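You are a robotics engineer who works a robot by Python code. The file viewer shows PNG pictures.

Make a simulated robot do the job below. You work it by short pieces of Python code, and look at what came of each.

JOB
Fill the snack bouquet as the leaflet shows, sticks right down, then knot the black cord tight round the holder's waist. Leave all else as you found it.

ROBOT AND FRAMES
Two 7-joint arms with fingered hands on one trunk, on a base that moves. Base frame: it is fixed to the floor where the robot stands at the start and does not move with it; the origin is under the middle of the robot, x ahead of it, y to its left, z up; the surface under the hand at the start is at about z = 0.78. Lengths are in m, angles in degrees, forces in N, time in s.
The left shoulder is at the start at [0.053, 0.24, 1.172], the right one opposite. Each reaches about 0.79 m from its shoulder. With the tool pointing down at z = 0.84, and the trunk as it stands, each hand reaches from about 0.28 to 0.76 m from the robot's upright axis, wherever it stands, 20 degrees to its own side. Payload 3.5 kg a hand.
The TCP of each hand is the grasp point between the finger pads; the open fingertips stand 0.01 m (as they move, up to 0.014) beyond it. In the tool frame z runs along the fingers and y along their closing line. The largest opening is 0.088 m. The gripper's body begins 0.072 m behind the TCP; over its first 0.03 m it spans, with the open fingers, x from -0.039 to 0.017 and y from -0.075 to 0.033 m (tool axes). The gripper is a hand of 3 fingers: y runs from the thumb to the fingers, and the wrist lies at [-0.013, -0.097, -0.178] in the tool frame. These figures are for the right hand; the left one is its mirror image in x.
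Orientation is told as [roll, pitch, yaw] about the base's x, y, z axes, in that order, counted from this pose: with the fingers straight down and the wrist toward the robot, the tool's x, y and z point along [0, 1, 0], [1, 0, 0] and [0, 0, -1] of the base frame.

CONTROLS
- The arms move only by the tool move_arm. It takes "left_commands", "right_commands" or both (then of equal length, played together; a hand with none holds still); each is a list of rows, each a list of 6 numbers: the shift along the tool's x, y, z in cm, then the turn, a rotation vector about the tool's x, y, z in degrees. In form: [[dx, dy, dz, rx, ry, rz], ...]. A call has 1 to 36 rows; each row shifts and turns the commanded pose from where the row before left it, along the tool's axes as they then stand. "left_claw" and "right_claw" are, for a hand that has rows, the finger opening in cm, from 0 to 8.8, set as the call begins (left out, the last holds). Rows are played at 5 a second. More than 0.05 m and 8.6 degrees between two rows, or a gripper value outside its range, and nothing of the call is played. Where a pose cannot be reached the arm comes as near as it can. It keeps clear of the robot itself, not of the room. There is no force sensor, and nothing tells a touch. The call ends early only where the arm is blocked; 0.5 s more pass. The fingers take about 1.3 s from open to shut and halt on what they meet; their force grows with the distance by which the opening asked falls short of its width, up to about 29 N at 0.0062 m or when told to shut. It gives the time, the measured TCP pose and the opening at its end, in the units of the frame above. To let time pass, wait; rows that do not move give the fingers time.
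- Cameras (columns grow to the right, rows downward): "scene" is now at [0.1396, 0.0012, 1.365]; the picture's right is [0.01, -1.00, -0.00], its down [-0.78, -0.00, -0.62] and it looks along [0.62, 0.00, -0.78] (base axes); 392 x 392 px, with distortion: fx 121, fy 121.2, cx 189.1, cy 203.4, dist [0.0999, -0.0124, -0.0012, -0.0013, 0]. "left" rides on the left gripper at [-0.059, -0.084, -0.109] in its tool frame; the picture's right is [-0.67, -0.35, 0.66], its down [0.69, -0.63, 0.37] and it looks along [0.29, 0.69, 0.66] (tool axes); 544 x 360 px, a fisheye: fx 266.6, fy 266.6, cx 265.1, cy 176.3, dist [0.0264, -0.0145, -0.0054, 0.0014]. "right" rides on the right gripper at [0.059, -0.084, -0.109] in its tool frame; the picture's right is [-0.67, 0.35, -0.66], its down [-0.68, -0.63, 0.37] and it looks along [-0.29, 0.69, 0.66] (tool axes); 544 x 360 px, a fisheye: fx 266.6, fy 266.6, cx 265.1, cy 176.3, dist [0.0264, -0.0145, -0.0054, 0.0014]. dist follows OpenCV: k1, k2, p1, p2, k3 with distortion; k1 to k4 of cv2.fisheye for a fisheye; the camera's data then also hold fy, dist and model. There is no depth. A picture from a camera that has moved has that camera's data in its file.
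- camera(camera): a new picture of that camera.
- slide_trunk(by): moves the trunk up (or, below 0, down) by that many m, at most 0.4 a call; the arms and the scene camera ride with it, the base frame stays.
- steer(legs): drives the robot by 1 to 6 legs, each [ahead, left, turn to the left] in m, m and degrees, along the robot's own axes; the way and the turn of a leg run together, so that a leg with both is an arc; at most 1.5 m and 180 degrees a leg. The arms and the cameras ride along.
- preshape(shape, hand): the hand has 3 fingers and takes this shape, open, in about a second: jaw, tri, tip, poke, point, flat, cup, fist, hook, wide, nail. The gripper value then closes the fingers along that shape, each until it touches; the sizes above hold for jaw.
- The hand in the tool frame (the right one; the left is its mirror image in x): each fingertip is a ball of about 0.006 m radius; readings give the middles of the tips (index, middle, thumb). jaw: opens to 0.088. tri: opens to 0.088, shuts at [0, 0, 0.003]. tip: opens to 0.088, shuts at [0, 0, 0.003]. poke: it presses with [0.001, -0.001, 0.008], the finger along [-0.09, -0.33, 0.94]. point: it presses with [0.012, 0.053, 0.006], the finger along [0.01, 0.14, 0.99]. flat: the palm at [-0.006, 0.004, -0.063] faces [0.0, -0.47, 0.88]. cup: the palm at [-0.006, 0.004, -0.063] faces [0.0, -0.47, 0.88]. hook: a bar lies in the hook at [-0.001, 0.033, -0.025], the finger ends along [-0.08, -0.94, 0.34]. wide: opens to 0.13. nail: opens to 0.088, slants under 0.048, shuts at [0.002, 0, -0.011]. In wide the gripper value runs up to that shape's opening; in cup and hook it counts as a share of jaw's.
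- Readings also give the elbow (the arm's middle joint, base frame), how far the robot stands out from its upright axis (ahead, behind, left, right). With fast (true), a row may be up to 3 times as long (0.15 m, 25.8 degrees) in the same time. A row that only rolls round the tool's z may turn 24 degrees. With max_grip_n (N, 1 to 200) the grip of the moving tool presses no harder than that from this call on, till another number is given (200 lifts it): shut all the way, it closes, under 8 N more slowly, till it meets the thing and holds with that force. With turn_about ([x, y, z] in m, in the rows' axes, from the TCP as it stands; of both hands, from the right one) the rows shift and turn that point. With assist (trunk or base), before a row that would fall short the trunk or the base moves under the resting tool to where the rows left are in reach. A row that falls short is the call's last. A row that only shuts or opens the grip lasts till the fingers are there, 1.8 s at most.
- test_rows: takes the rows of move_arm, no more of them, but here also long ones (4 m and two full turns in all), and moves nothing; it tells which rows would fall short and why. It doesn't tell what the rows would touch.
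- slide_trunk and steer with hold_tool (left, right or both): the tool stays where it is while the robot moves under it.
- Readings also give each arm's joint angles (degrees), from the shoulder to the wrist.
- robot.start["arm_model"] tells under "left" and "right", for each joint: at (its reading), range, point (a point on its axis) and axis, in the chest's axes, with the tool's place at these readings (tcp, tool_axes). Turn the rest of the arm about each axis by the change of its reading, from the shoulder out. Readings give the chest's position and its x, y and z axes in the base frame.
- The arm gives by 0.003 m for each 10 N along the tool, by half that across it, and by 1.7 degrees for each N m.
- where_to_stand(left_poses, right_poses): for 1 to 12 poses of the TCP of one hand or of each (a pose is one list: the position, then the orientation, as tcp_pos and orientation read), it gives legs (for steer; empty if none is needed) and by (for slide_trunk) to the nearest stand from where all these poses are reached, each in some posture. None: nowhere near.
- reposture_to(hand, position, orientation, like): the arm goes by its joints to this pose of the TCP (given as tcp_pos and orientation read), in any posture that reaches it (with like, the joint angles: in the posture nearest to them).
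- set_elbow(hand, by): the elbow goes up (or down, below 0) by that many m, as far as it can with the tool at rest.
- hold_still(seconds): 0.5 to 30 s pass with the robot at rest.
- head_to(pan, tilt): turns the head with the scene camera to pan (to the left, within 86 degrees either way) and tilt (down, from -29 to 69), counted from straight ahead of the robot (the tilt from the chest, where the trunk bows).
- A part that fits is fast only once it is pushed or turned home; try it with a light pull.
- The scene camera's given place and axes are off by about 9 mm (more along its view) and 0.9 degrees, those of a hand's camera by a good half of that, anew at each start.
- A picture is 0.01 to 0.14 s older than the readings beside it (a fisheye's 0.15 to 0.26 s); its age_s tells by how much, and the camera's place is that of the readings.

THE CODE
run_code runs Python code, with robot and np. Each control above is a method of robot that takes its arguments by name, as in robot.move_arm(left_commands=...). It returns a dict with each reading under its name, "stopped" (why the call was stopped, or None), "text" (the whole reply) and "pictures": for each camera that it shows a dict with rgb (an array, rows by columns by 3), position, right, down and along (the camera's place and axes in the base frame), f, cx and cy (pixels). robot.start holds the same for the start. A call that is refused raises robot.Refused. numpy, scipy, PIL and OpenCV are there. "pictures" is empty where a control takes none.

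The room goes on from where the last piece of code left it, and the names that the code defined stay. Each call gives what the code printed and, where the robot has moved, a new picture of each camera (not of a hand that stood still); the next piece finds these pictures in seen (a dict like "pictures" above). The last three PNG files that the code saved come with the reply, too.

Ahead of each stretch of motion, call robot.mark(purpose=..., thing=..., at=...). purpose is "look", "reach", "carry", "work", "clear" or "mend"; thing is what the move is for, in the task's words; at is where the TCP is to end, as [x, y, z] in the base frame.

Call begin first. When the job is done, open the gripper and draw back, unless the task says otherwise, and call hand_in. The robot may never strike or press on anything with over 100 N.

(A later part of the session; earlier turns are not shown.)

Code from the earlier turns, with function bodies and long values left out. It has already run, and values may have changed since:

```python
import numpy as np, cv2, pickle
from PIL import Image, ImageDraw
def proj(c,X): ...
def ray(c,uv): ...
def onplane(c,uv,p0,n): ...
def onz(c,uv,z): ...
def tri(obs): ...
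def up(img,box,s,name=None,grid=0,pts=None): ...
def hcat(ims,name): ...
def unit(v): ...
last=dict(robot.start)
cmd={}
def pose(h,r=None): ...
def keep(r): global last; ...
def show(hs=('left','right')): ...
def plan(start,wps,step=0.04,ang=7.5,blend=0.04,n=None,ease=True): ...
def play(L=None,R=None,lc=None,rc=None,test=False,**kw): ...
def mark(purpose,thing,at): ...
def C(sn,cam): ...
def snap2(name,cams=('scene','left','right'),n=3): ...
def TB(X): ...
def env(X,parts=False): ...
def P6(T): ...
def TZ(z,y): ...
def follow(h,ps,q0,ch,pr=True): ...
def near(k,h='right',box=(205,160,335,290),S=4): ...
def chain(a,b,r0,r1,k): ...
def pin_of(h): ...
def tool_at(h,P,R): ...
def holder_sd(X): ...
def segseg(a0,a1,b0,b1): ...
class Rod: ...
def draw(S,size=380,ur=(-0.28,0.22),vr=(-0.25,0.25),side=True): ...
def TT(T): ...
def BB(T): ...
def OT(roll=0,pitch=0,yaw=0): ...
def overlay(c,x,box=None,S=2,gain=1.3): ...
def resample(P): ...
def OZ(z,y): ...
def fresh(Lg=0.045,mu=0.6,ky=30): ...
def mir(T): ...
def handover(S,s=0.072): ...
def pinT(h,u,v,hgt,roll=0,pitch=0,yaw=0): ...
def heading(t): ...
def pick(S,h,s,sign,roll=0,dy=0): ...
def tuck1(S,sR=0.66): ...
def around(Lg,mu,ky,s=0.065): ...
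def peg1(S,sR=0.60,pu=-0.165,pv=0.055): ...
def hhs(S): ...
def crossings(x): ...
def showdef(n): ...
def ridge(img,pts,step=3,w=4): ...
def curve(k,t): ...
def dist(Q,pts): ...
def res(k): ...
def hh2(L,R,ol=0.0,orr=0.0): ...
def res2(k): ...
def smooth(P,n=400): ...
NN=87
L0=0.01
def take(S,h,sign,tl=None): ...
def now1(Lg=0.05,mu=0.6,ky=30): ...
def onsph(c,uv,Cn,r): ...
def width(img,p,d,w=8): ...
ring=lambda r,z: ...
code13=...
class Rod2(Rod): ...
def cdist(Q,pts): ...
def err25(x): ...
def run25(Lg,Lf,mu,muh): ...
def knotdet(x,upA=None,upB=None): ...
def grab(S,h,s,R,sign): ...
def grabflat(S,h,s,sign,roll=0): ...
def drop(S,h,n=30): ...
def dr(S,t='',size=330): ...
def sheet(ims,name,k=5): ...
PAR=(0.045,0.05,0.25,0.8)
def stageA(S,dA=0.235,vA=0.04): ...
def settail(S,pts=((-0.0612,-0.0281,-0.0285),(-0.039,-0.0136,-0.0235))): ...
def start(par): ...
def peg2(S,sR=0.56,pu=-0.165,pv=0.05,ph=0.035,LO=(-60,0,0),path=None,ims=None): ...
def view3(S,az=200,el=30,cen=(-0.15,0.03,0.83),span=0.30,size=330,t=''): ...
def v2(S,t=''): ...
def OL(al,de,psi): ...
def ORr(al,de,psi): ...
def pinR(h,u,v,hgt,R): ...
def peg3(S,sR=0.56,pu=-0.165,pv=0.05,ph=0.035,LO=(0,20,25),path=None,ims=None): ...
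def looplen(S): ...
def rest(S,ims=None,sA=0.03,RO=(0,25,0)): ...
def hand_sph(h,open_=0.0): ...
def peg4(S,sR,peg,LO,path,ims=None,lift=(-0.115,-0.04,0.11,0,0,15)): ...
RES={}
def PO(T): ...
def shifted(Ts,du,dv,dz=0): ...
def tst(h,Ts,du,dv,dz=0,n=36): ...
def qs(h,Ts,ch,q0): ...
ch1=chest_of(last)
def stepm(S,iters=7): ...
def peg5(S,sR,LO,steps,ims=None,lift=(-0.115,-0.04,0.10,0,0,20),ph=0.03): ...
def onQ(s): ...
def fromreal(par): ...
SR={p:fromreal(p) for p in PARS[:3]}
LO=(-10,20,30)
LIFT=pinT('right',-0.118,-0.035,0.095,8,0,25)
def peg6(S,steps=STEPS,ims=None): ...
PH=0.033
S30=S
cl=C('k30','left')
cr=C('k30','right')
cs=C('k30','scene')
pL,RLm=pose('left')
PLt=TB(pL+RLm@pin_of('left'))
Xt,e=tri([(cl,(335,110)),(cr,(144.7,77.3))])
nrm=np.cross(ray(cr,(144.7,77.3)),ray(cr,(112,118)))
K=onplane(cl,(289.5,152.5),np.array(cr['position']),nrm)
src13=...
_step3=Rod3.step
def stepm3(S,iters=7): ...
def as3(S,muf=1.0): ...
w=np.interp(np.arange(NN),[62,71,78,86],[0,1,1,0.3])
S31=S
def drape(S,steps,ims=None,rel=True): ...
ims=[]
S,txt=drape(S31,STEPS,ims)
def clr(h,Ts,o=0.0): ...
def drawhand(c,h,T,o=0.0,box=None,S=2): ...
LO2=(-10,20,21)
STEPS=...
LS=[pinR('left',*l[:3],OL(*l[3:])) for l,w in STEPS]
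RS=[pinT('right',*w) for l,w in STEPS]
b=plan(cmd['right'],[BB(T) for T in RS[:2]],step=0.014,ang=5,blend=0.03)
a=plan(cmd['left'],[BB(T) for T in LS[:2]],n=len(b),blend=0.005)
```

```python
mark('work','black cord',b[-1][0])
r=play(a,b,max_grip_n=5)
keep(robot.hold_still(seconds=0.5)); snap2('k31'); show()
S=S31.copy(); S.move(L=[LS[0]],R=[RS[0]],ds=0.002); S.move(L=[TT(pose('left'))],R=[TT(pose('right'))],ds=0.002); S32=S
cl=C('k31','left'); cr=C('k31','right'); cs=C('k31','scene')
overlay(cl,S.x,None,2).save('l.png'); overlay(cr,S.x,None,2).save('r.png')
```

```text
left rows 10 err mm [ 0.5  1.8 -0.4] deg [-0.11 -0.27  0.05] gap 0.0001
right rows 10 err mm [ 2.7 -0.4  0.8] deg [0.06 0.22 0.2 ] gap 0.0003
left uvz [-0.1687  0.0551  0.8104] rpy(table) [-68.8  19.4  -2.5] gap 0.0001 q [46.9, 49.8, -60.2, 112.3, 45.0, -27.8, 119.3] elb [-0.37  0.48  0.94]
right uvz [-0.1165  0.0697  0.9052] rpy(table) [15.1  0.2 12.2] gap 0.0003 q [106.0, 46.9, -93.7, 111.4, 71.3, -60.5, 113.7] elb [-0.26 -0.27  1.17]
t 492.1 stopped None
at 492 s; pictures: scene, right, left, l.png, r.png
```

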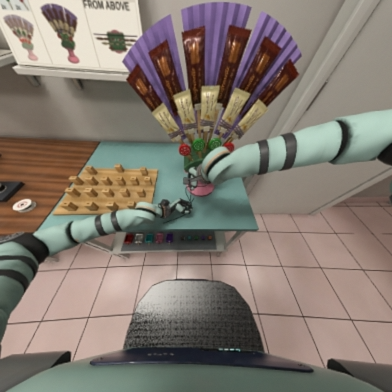

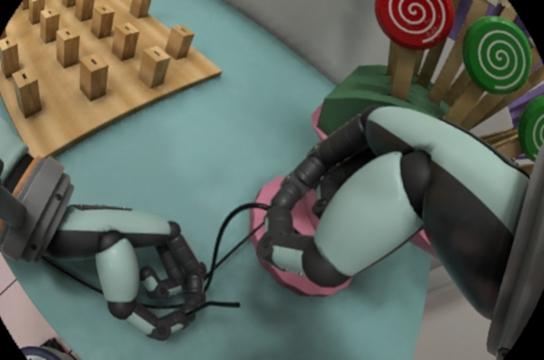

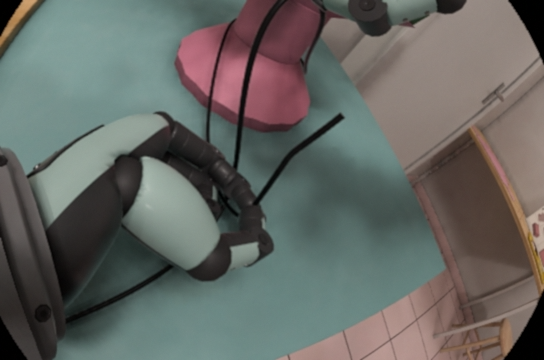

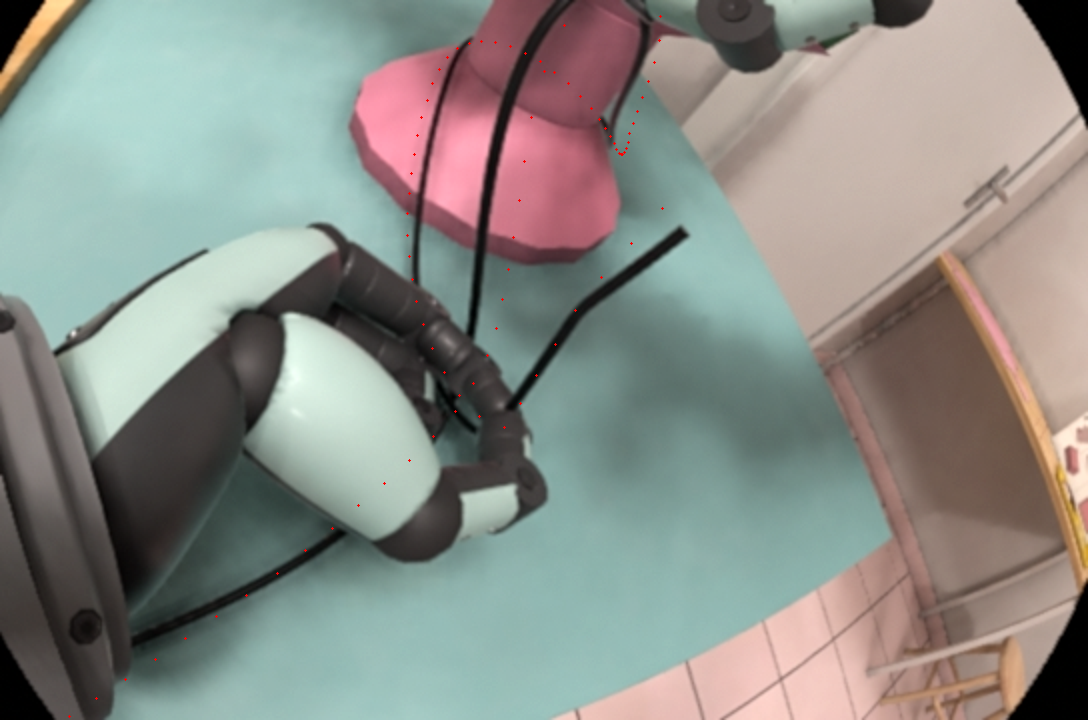

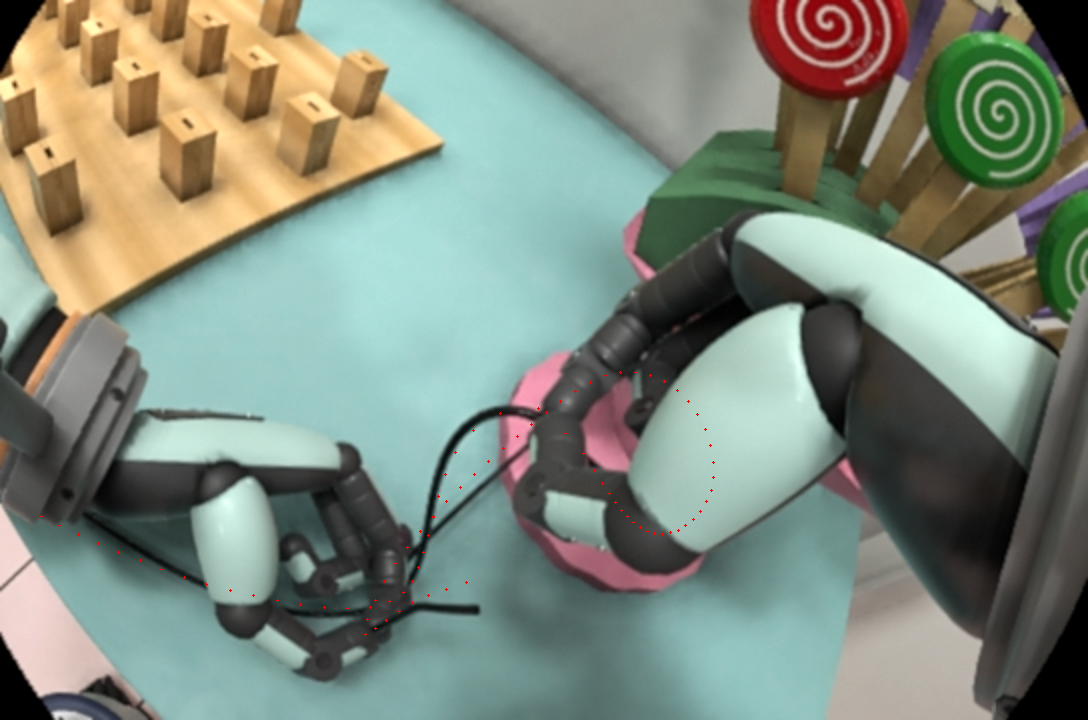

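```python
pL,RLm=pose('left'); PLt=TB(pL+RLm@pin_of('left'))
Xt,e=tri([(cl,(342,116)),(cr,(239,304.8))]); print('tip',TB(Xt),TB(Xt)-PLt,e,RLm.T@(Xt-pL))
K,e=tri([(cl,(290,154)),(cr,(207,303.5))]); print('kink',TB(K)-PLt,RLm.T@(K-pL),e)
S=S32.copy(); settail(S,(RLm.T@(Xt-pL),RLm.T@(K-pL))); S33=S; print(S.x[0])
LO3=(-10,14,24)
VV={'a':STEPS[2:],
 'b':[((-0.148,0.062,0.03,*LO3),(-0.155,0.085,0.142,15,0,12)),((-0.125,0.065,0.03,*LO3),(-0.18,0.062,0.135,15,0,8)),((-0.12,0.065,0.03,*LO3),(-0.197,0.05,0.09,20,0,4)),((-0.12,0.065,0.03,*LO3),(-0.197,0.045,0.04,25,0,0))],
 'c':[((-0.15,0.062,0.03,*LO3),(-0.16,0.075,0.138,15,0,12)),((-0.13,0.065,0.03,*LO3),(-0.18,0.055,0.13,15,0,8)),((-0.125,0.065,0.03,*LO3),(-0.2,0.05,0.085,20,0,4)),((-0.125,0.065,0.03,*LO3),(-0.2,0.04,0.04,25,0,0))]}
ims=[]
for k in VV:
    im=[]; S,txt=drape(S33,VV[k],im); print(k,txt); RES[k]=S
    if k!='a': ims+=im
sheet(ims,'o.png',5)
```

```text
tip [-0.1547  0.0494  0.8795] [ 0.0131 -0.0125  0.0643] [array([0.3, 0.4]), array([ 0.1, -0.4])] [-0.0671 -0.0095 -0.0205]
kink [ 0.0097 -0.0019  0.0384] [-0.0394 -0.0045 -0.0209] [array([0.8, 1.3]), array([ 0.2, -1.1])]
[-0.1521  0.052   0.8813]
a det 3 tipgap 11 T 3.58 hh 28 tipmove 1 Bend [-0.225  0.144  0.783]
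b det 3 tipgap 23 T 3.91 hh 33 tipmove 19 Bend [-0.223  0.143  0.783]
c det 3 tipgap 20 T 3.12 hh 35 tipmove 24 Bend [-0.228  0.151  0.783]
at 492 s; pictures: o.png
```

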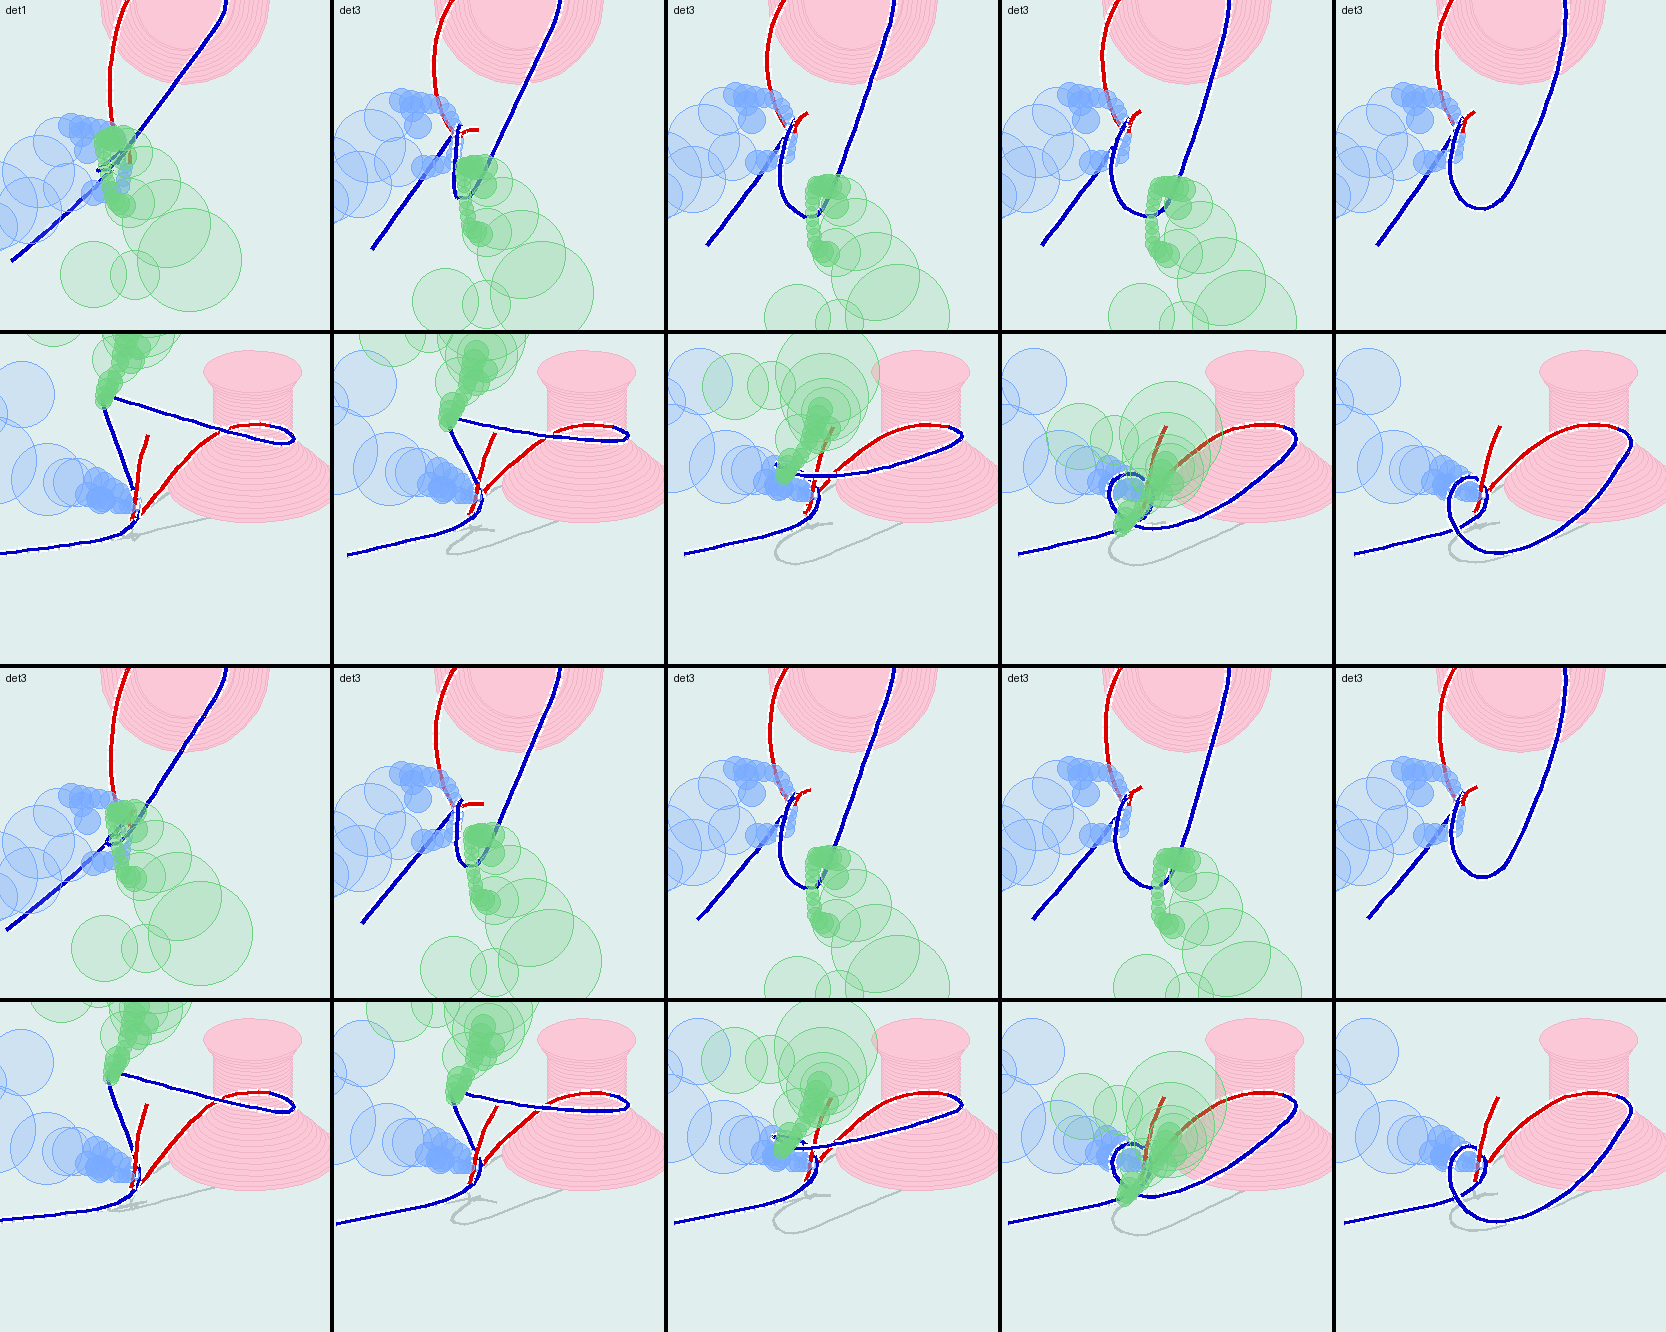

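```python
ST2=[((-0.148,0.062,0.031,*LO3),(-0.153,0.086,0.142,15,0,12)),((-0.125,0.064,0.031,*LO3),(-0.182,0.07,0.133,15,0,8))]
LS=[pinR('left',*l[:3],OL(*l[3:])) for l,w in ST2]; RS=[pinT('right',*w) for l,w in ST2]
b=plan(cmd['right'],[BB(T) for T in RS],step=0.011,ang=5,blend=0.02); a=plan(cmd['left'],[BB(T) for T in LS],n=len(b),blend=0.01)
print(len(b),clr('right',[TT(T) for T in b]),clr('left',[TT(T) for T in a]),min(hh2(x,y)[0] for x,y in zip(a,b)))
x=follow('left',a,np.array(last['left_joint angles']),ch1)
S=S33.copy(); S.watch=[]
for x,y in zip(a,b): S.move(L=[TT(x)],R=[TT(y)],ds=0.002,settle=1)
Wt=np.array(S.watch); print(knotdet(S.x,upB=S.x[-1]+[0,0.3,0]),Wt[:,0].min(),Wt[:,1].max()); S.watch=None; S34=S
r=play(a,b,test=True)
if 'every row' in r['text'] and Wt[:,0].min()>0.015:
    mark('work','black cord',b[-1][0])
    r=play(a,b,max_grip_n=5)
    keep(robot.hold_still(seconds=0.5)); snap2('k32'); show()
    cl=C('k32','left'); cr=C('k32','right'); cs=C('k32','scene')
    overlay(cl,S.x,None,2).save('l.png'); overlay(cr,S.x,None,2).save('r.png')
```

```text
8 (0.0258, 0, 'tray', 15) (0.0118, 7, 'table', 15) 0.0425
left min clr (0.006, 6, 'table', 0.0, 40) max err 0.0 min margin 34 q end [ 58.  50. -72. 100.  57. -10. 112.]
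3 0.02090307448772019 3.6707995520662666
TEST 8 every row is in reach
left fingertips at the last pose, as now bent (base frame): [[0.528, -0.233, 0.814], [0.522, -0.194, 0.816], [0.518, -0.232, 0.818]]
right fingertips at the last pose, as now bent (base frame): [[0.472, -0.235, 0.918], [0.471, -0.255, 0.952], [0.463, -0.239, 0.918]]
left rows 8 err mm [ 0.2  1.3 -0.3] deg [-0.23  0.17  0.06] gap 0.0001
right rows 8 err mm [ 3.   0.6 -0.6] deg [ 0.01 -0.1   0.2 ] gap 0.0003
left uvz [-0.1259  0.0581  0.8094] rpy(table) [-75.1  23.3  -3.9] gap 0.0001 q [57.5, 50.4, -71.4, 100.3, 56.7, -10.6, 111.7] elb [-0.34  0.47  0.98]
right uvz [-0.1781  0.0709  0.9068] rpy(table) [15.  -0.1  8.2] gap 0.0003 q [107.6, 46.4, -94.8, 124.3, 68.9, -72.9, 134.2] elb [-0.26 -0.27  1.18]
t 495.2 stopped None
at 495 s; pictures: scene, right, left, l.png, r.png
```

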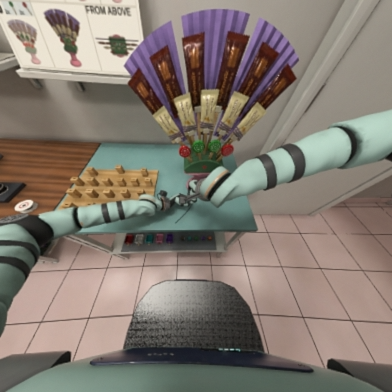

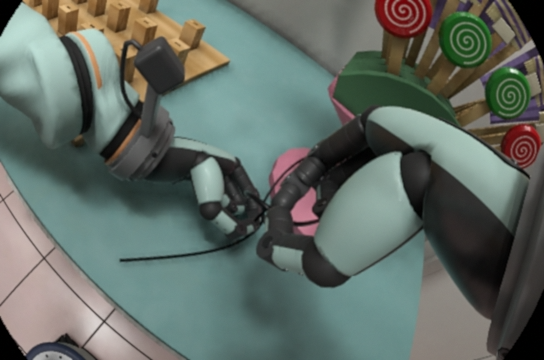

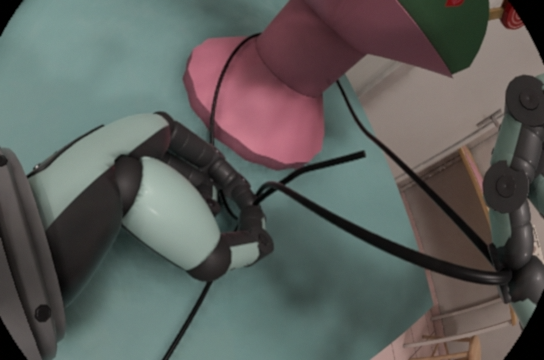

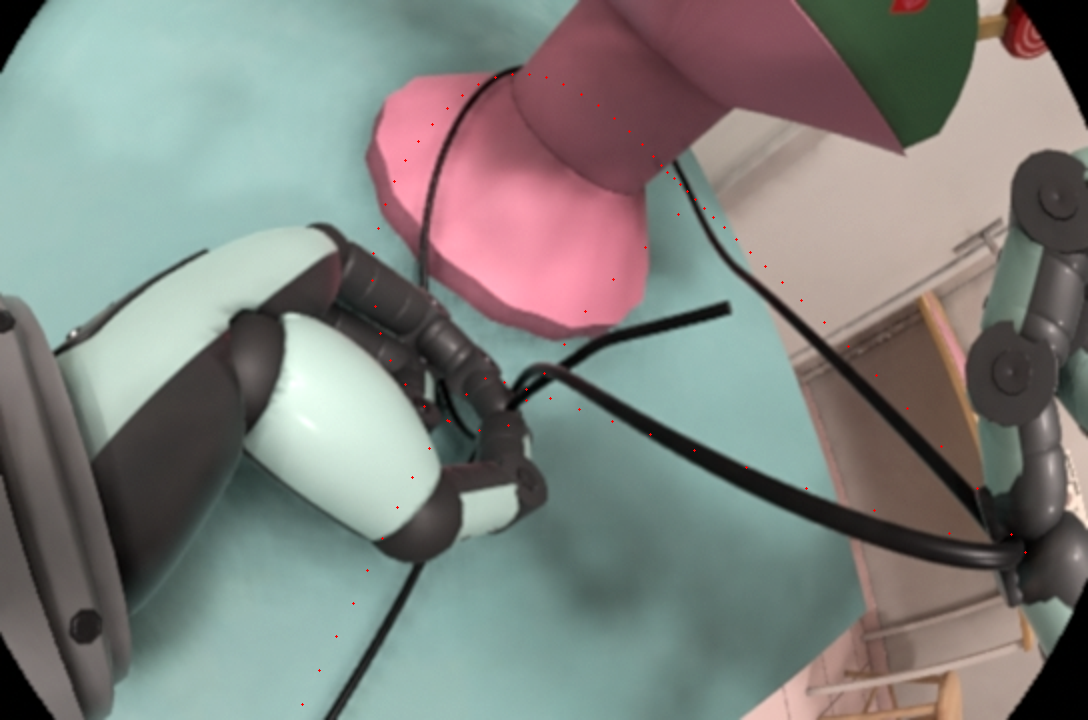

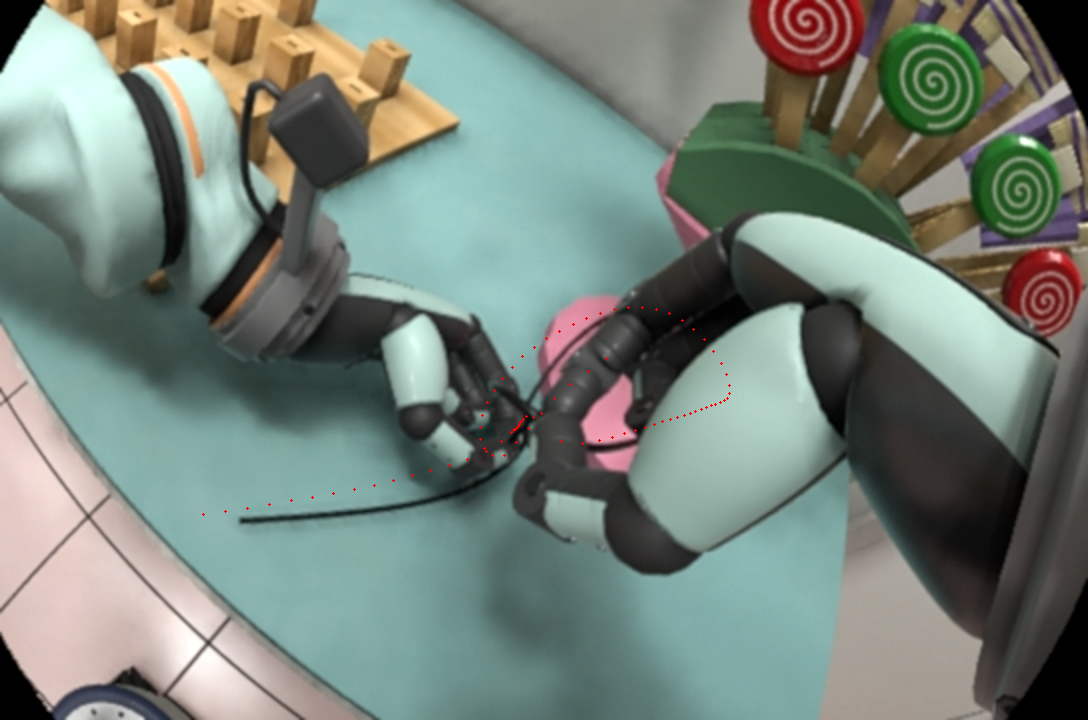

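```python
pL,RLm=pose('left'); P0=pL+RLm@pin_of('left'); PLt=TB(P0); pR,RR=pose('right'); PRt=TB(pR+RR@pin_of('right')); print(PLt,PRt)
Xs=[]
for w_,p,d in [('tip',(358,156),(4,-1)),('mid',(330,163),(4,-1)),('pre',(290,177),(1.3,-1))]:
    wd=width(cl['rgb'],p,d); print(w_,wd, 'dist~',0.0907*7.6/wd)
for k_,p,d in [('k31',(336,120),(1.4,-1)),('k30',(330,114),(1.1,-1))]:
    c=C(k_,'left'); print(k_,width(c['rgb'],p,d))
print('dist k31',np.linalg.norm(Xt-C('k31','left')['position']))
for K in onsph(cl,(298,171),P0,0.0405):
    print('kink',TB(K)-PLt,np.linalg.norm(K-cl['position']))
    for t in onsph(cl,(364,154.5),K,0.028): print('   tip',TB(t),TB(t)-PLt,np.linalg.norm(t-cl['position']),proj(cr,t).round(0))
# inner leg: plane from the right picture
nrm=np.cross(ray(cr,(295,224)),ray(cr,(318,221))); 
for uv in [(340,84),(356,118),(372,137),(400,161),(440,202),(485,250)]:
    print(uv,TB(onplane(cl,uv,np.array(cr['position']),np.cross(ray(cr,(305,223.3)),pR+RR@np.array([-0.012,0,-0.008])-cr['position']))))
print('B end',TB(onz(cr,(120,260.5),0.7827)),TB(onz(cr,(170,256),0.7827)),TB(onz(cr,(215,250),0.7827)))
hcat([up(np.clip(cl['rgb']*1.5,0,255).astype(np.uint8),(200,120,400,260),5,grid=20),up(np.clip(cr['rgb']*1.6,0,255).astype(np.uint8),(220,170,330,260),7.7,grid=20)],'o.png')
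```

```text
[-0.1248  0.0653  0.8135] [-0.1791  0.0706  0.915 ]
tip 6.800000000000001 dist~ 0.10137058823529412
mid 6.4 dist~ 0.10770625
pre 5.800000000000001 dist~ 0.11884827586206896
k31 6.5
k30 6.800000000000001
dist k31 0.11357145014983665
kink [0.0024 0.0032 0.0403] 0.11252297541066397
   tip [-0.1258  0.0552  0.8785] [-0.001  -0.0101  0.0651] 0.10891511734495007 [298. 200.]
   tip [-0.1258  0.0552  0.8785] [-0.001  -0.0101  0.0651] 0.10891511734495007 [298. 200.]
kink [ 0.0232 -0.0316  0.0101] 0.16310860029951071
   tip [-0.1065  0.0145  0.8594] [ 0.0183 -0.0508  0.046 ] 0.1578788001006606 [329. 227.]
   tip [-0.1065  0.0145  0.8594] [ 0.0183 -0.0508  0.046 ] 0.1578788001006606 [329. 227.]
(340, 84) [-0.0162 -0.0285  0.8449]
(356, 118) [-0.0785  0.0076  0.8608]
(372, 137) [-0.1032  0.0209  0.871 ]
(400, 161) [-0.1278  0.0333  0.8842]
(440, 202) [-0.1541  0.0468  0.8974]
(485, 250) [-0.1753  0.0575  0.909 ]
B end [-0.2217  0.1335  0.7827] [-0.1871  0.1043  0.7827] [-0.1529  0.0763  0.7827]
at 495 s; pictures: o.png
```

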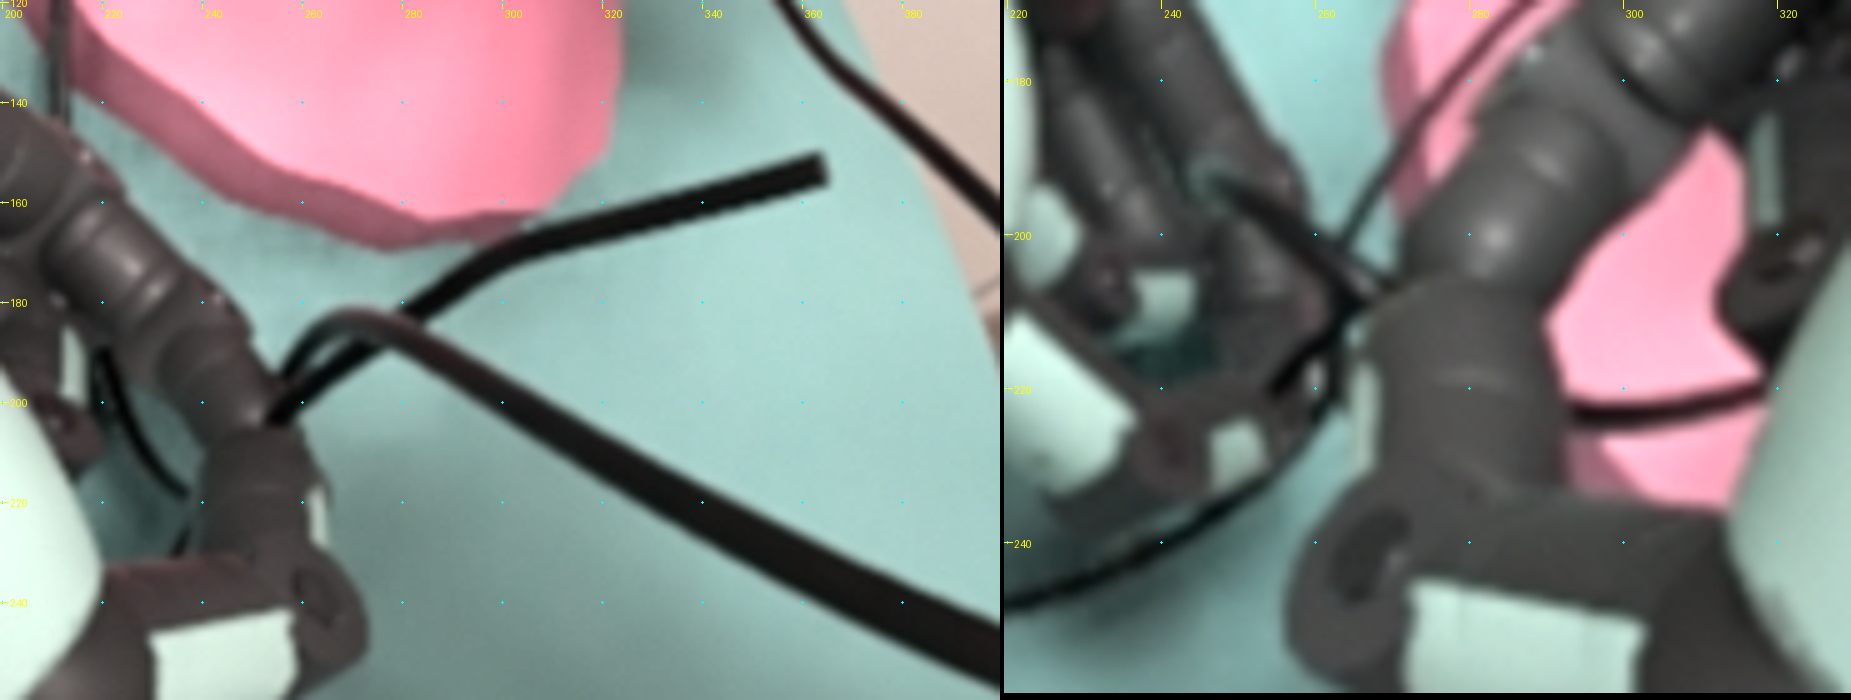

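```python
RS=[pinT('right',-0.197,0.062,0.09,18,0,6),pinT('right',-0.202,0.05,0.03,25,0,4)]
b=plan(cmd['right'],[BB(T) for T in RS],step=0.013,ang=5,blend=0.03)
print(len(b),clr('right',[TT(T) for T in b]),[hh2(pose('left'),y)[0] for y in b])
S=S34.copy(); S.watch=[]
for y in b: S.move(R=[TT(y)],ds=0.002,settle=1)
Wt=np.array(S.watch); print(knotdet(S.x,upB=S.x[-1]+[0,0.3,0]),Wt[:,0].min(),Wt[:,1].max()); S.watch=None; S35=S
r=play(None,b,test=True)
if 'every row' in r['text'] and min(hh2(pose('left'),y)[0] for y in b)>0.02:
    mark('work','black cord',b[-1][0])
    r=play(None,b,max_grip_n=5)
    keep(robot.hold_still(seconds=0.5)); snap2('k33'); show()
    cl=C('k33','left'); cr=C('k33','right'); cs=C('k33','scene')
    overlay(cl,S.x,None,2).save('l.png'); overlay(cr,S.x,None,2).save('r.png')
```

```text
10 (0.0289, 9, 'table', 23) [np.float64(0.0523), np.float64(0.0553), np.float64(0.0586), np.float64(0.0517), np.float64(0.0445), np.float64(0.0369), np.float64(0.0313), np.float64(0.0275), np.float64(0.0256), np.float64(0.0253)]
3 0.03361975701613937 2.567664259963808
TEST 10 every row is in reach
right fingertips at the last pose, as now bent (base frame): [[0.455, -0.258, 0.815], [0.453, -0.284, 0.845], [0.445, -0.261, 0.815]]
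right rows 10 err mm [-0.1  0.1 -0.9] deg [0.2  0.01 0.1 ] gap 0.0003
left uvz [-0.1264  0.0563  0.8094] rpy(table) [-75.1  23.3  -3.9] gap 0.0001 q [57.5, 50.6, -70.7, 101.0, 56.6, -11.5, 112.2] elb [-0.34  0.47  0.97]
right uvz [-0.2014  0.0519  0.8037] rpy(table) [25.1  0.   4.1] gap 0.0003 q [87.9, 47.0, -98.8, 126.2, 39.3, -70.2, 148.2] elb [-0.27 -0.31  1.08]
t 498.1 stopped None
at 498 s; pictures: scene, right, l.png, r.png
```

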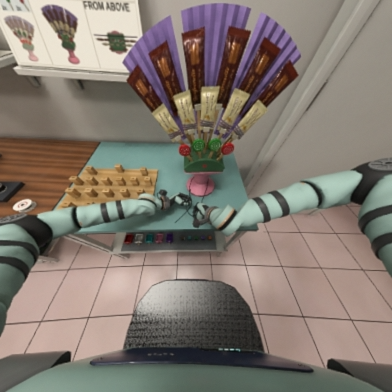

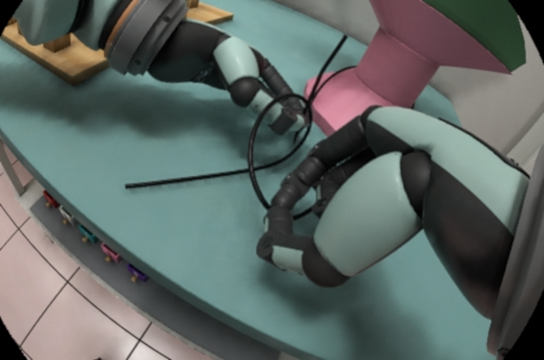

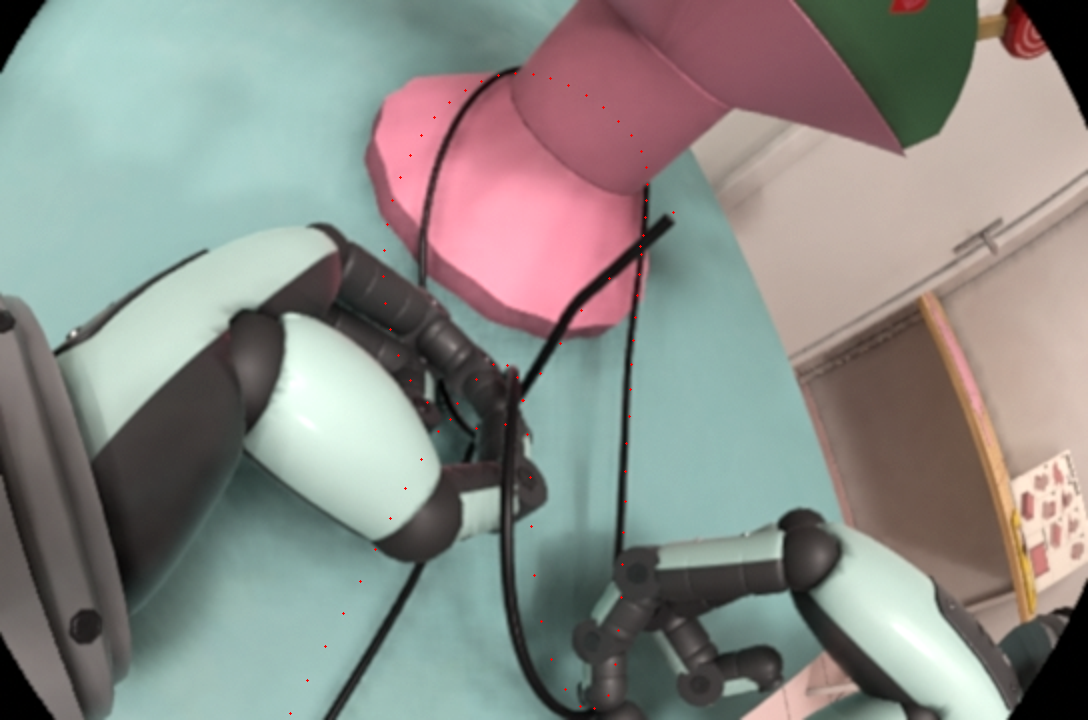

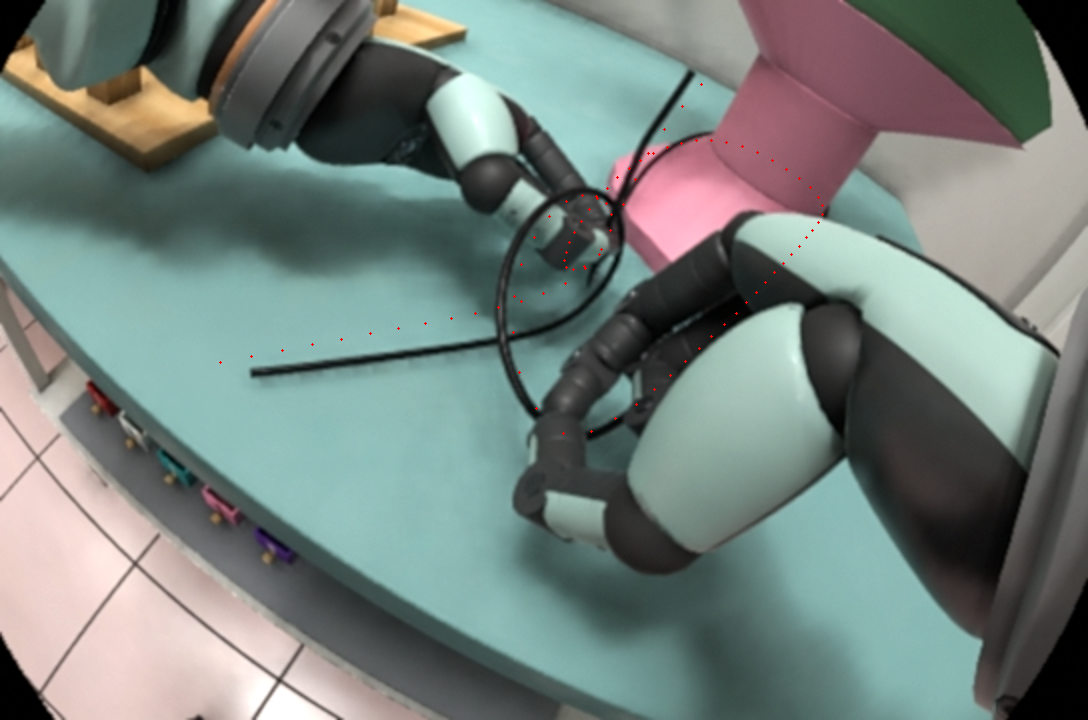

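```python
pL,RLm=pose('left'); P0=pL+RLm@pin_of('left'); PLt=TB(P0)
Xt,e=tri([(cl,(335,109)),(cr,(345.3,36))]); print('tip',TB(Xt),TB(Xt)-PLt,e)
K,e=tri([(cl,(289,152)),(cr,(323,69))]); print('kink',TB(K),TB(K)-PLt,e)
Xc,e=tri([(cl,(256.5,187)),(cr,(298,95.5))]); print('coil top',TB(Xc)-PLt,e)
print('B end',TB(onz(cr,(126,186.5),0.7827)),TB(onz(cr,(200,177),0.7827)),TB(onz(cr,(245,171.5),0.7827)))
S=S35.copy(); settail(S,(RLm.T@(Xt-pL),RLm.T@(K-pL))); drop(S,'right',40); S36=S
Pg=TB(K)+unit(TB(Xt)-TB(K))*0.004; print(Pg,unit(TB(K)-PLt),unit(TB(Xt)-TB(K)))
for q in [(0,20,12),(10,20,12),(20,20,12),(10,10,12),(20,10,12),(10,30,12)]:
    T=tool_at('right',Pg,ORr(*q)); s=hand_sph('right',0.02); X=T[0]+s[:,:3]@T[1].T
    print(q,clr('right',[T],0.02),hh2(TT(pose('left')),T,0,0.02),'cord',(np.linalg.norm(X[:,None]-S.x[12:],axis=2)-s[:,3,None]).min().round(3),'x',T[1][:,0].round(2))
v2(S).save('o.png')
```

```text
tip [-0.1079  0.0655  0.8808] [0.0174 0.002  0.0673] [array([ 1.5, -1.1]), array([-0.8,  0.7])]
kink [-0.1129  0.0687  0.8542] [0.0124 0.0052 0.0407] [array([ 1.8, -1.4]), array([-1.2,  0.8])]
coil top [0.004  0.0109 0.0193] [array([-0.8,  0.6]), array([ 0.6, -0.3])]
B end [-0.2215  0.1338  0.7827] [-0.1856  0.1022  0.7827] [-0.1614  0.0807  0.7827]
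[-0.1121  0.0682  0.8581] [0.2889 0.1211 0.9497] [ 0.1825 -0.1159  0.9764]
(0, 20, 12) (0.0373, 0, 'foot', 7) (np.float64(0.026), np.int64(11), np.int64(10)) cord 0.022 x [0.21 0.33 0.92]
(10, 20, 12) (0.0428, 0, 'foot', 3) (np.float64(0.0237), np.int64(12), np.int64(10)) cord 0.021 x [0.26 0.29 0.92]
(20, 20, 12) (0.0466, 0, 'foot', 3) (np.float64(0.0217), np.int64(12), np.int64(10)) cord 0.021 x [0.31 0.24 0.92]
(10, 10, 12) (0.0428, 0, 'foot', 3) (np.float64(0.0237), np.int64(12), np.int64(10)) cord 0.021 x [0.23 0.13 0.96]
(20, 10, 12) (0.0465, 0, 'foot', 3) (np.float64(0.0214), np.int64(12), np.int64(10)) cord 0.02 x [0.25 0.09 0.96]
(10, 30, 12) (0.0406, 0, 'foot', 7) (np.float64(0.0235), np.int64(12), np.int64(10)) cord 0.022 x [0.29 0.45 0.85]
at 498 s; pictures: o.png
```

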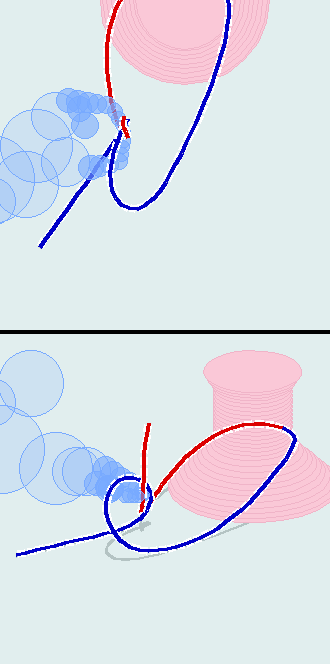

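```python
RGp=ORr(5,12,12); Pg=TB(K); Tg=tool_at('right',Pg,RGp); Tpre=(Tg[0]-RGp[:,2]*0.032,RGp)
p,R=cmd['right']; up1=(p-R[:,2]*0.03,R)
b=[(p,R)]*2+plan((p,R),[up1,BB((np.array([-0.15,0.0,0.862]),ORr(5,30,8))),BB(Tpre)],step=0.018,ang=7,blend=0.025)
print(len(b),clr('right',[TT(T) for T in b],0.02),[hh2(pose('left'),y,0,0.02)[0] for y in b])
s=hand_sph('right',0.02); print([(np.linalg.norm((T[0]+s[:,:3]@T[1].T)[:,None]-S36.x,axis=2)-s[:,3,None]).min().round(3) for T in map(TT,b)])
y=follow('right',b,np.array(last['right_joint angles']),ch1)
r=play(None,b,test=True)
```

```text
14 (0.0293, 1, 'table', 8) [np.float64(0.0179), np.float64(0.0179), np.float64(0.0211), np.float64(0.0302), np.float64(0.0412), np.float64(0.0474), np.float64(0.055), np.float64(0.0639), np.float64(0.0734), np.float64(0.0766), np.float64(0.066), np.float64(0.054), np.float64(0.0455), np.float64(0.0417)]
[np.float64(0.014), np.float64(0.014), np.float64(0.021), np.float64(0.033), np.float64(0.047), np.float64(0.056), np.float64(0.063), np.float64(0.068), np.float64(0.074), np.float64(0.075), np.float64(0.064), np.float64(0.05), np.float64(0.041), np.float64(0.035)]
right min clr (0.01, 10, 'table', 0.0001, 19) max err 0.0001 min margin 3 q end [ 52.  51. -65. 110.  -1. -25. 168.]
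TEST 14 every row is in reach
right fingertips at the last pose, as now bent (base frame): [[0.542, -0.264, 0.861], [0.535, -0.303, 0.861], [0.532, -0.265, 0.862]]
at 498 s; pictures: scene
```

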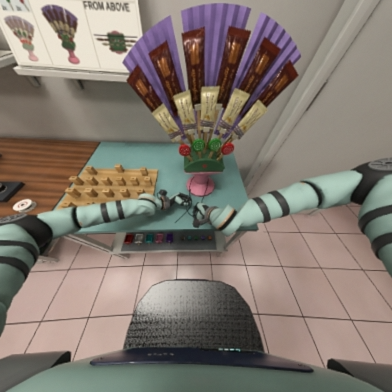

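```python
for q in [(5,12,12),(-10,15,10),(-10,20,0),(-20,20,5),(0,20,0),(-15,25,10)]:
    R_=ORr(*q); T=tool_at('right',Pg,R_); bb=plan(cmd['right'],[up1,BB((np.array([-0.15,0.0,0.862]),ORr(q[0],30,q[2]))),BB((T[0]-R_[:,2]*0.032,R_)),BB(T)],step=0.018,ang=7,blend=0.025)
    print(q,clr('right',[TT(x) for x in bb[4:]],0.02),hh2(TT(pose('left')),T,0,0.02)[0],'cord in tool',(R_.T@unit(np.array([0.24,0,0.97]))).round(2),end=' '); y=follow('right',bb,np.array(last['right_joint angles']),ch1)
```

```text
(5, 12, 12) (0.0393, 7, 'foot', 3) 0.021 cord in tool [ 0.98  0.04 -0.18] right min clr (0.017, 10, 'table', 0.0001, 18) max err 0.0001 min margin 3 q end [ 53.  46. -66. 107.  -1. -28. 168.]
(-10, 15, 10) (0.0277, 6, 'foot', 5) 0.0239 cord in tool [ 0.95  0.07 -0.29] right min clr (0.017, 10, 'table', 0.0001, 18) max err 0.0001 min margin 16 q end [ 63.  49. -73.  99.  15.  -5. 142.]
(-10, 20, 0) (0.0238, 6, 'foot', 7) 0.0203 cord in tool [ 0.9   0.24 -0.37] right min clr (0.017, 10, 'table', 0.0001, 18) max err 0.0001 min margin 16 q end [ 62.  49. -72.  99.   4.  -4. 140.]
(-20, 20, 5) (0.0143, 7, 'foot', 7) 0.0244 cord in tool [ 0.9   0.15 -0.41] right min clr (0.008, 5, 'foot', 0.0, 47) max err 0.0001 min margin 16 q end [ 76.  50. -88.  93.  24.  11. 125.]
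(0, 20, 0) (0.0344, 6, 'foot', 5) 0.0171 cord in tool [ 0.91  0.24 -0.33] right min clr (0.017, 10, 'table', 0.0001, 18) max err 0.0001 min margin 13 q end [ 58.  48. -70. 105.  -7. -21. 159.]
(-15, 25, 10) (0.0175, 6, 'foot', 7) 0.0251 cord in tool [ 0.88  0.08 -0.47] right min clr (0.012, 5, 'foot', 0.0, 37) max err 0.0001 min margin 16 q end [ 77.  51. -87. 100.  26.  -6. 135.]
at 498 s; pictures: none, as the robot has not moved
```

```python
RGp=ORr(-4,13,13); Tg=tool_at('right',Pg,RGp); Tpre=(Tg[0]-RGp[:,2]*0.032,RGp)
p,R=cmd['right']
b=[(p,R)]*2+plan((p,R),[up1,BB((np.array([-0.15,0.0,0.862]),ORr(-4,30,8))),BB(Tpre)],step=0.018,ang=7,blend=0.025)
print(len(b),clr('right',[TT(T) for T in b[4:]],0.02),min(hh2(pose('left'),y,0,0.02)[0] for y in b))
r=play(None,b,test=True)
if 'every row' in r['text']:
    mark('reach','black cord',BB(Tg)[0])
    r=play(None,b,rc=1.8,max_grip_n=5)
    keep(robot.hold_still(seconds=0.5)); snap2('k34'); show()
    cl=C('k34','left'); cr=C('k34','right'); cs=C('k34','scene')
    overlay(cl,S36.x,None,2).save('l.png'); overlay(cr,S36.x,None,2).save('r.png')
```

```text
14 (0.031, 9, 'foot', 3) 0.0179
TEST 14 every row is in reach
right fingertips at the last pose, as now bent (base frame): [[0.547, -0.262, 0.862], [0.546, -0.302, 0.862], [0.538, -0.264, 0.863]]
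right rows 14 err mm [-0.4 -0.7 -1.1] deg [-0.27  0.23  0.13] gap 0.0178
left uvz [-0.1264  0.0561  0.8094] rpy(table) [-75.   23.3  -3.9] gap 0.0001 q [57.5, 50.5, -70.9, 100.8, 56.7, -11.3, 112.0] elb [-0.34  0.47  0.97]
right uvz [-0.1112  0.0442  0.8563] rpy(table) [76.4 12.9  1. ] gap 0.0178 q [57.7, 53.6, -68.0, 105.7, 14.9, -11.4, 148.7] elb [-0.34 -0.37  0.99]
t 502.4 stopped None
at 502 s; pictures: scene, right, l.png, r.png
```

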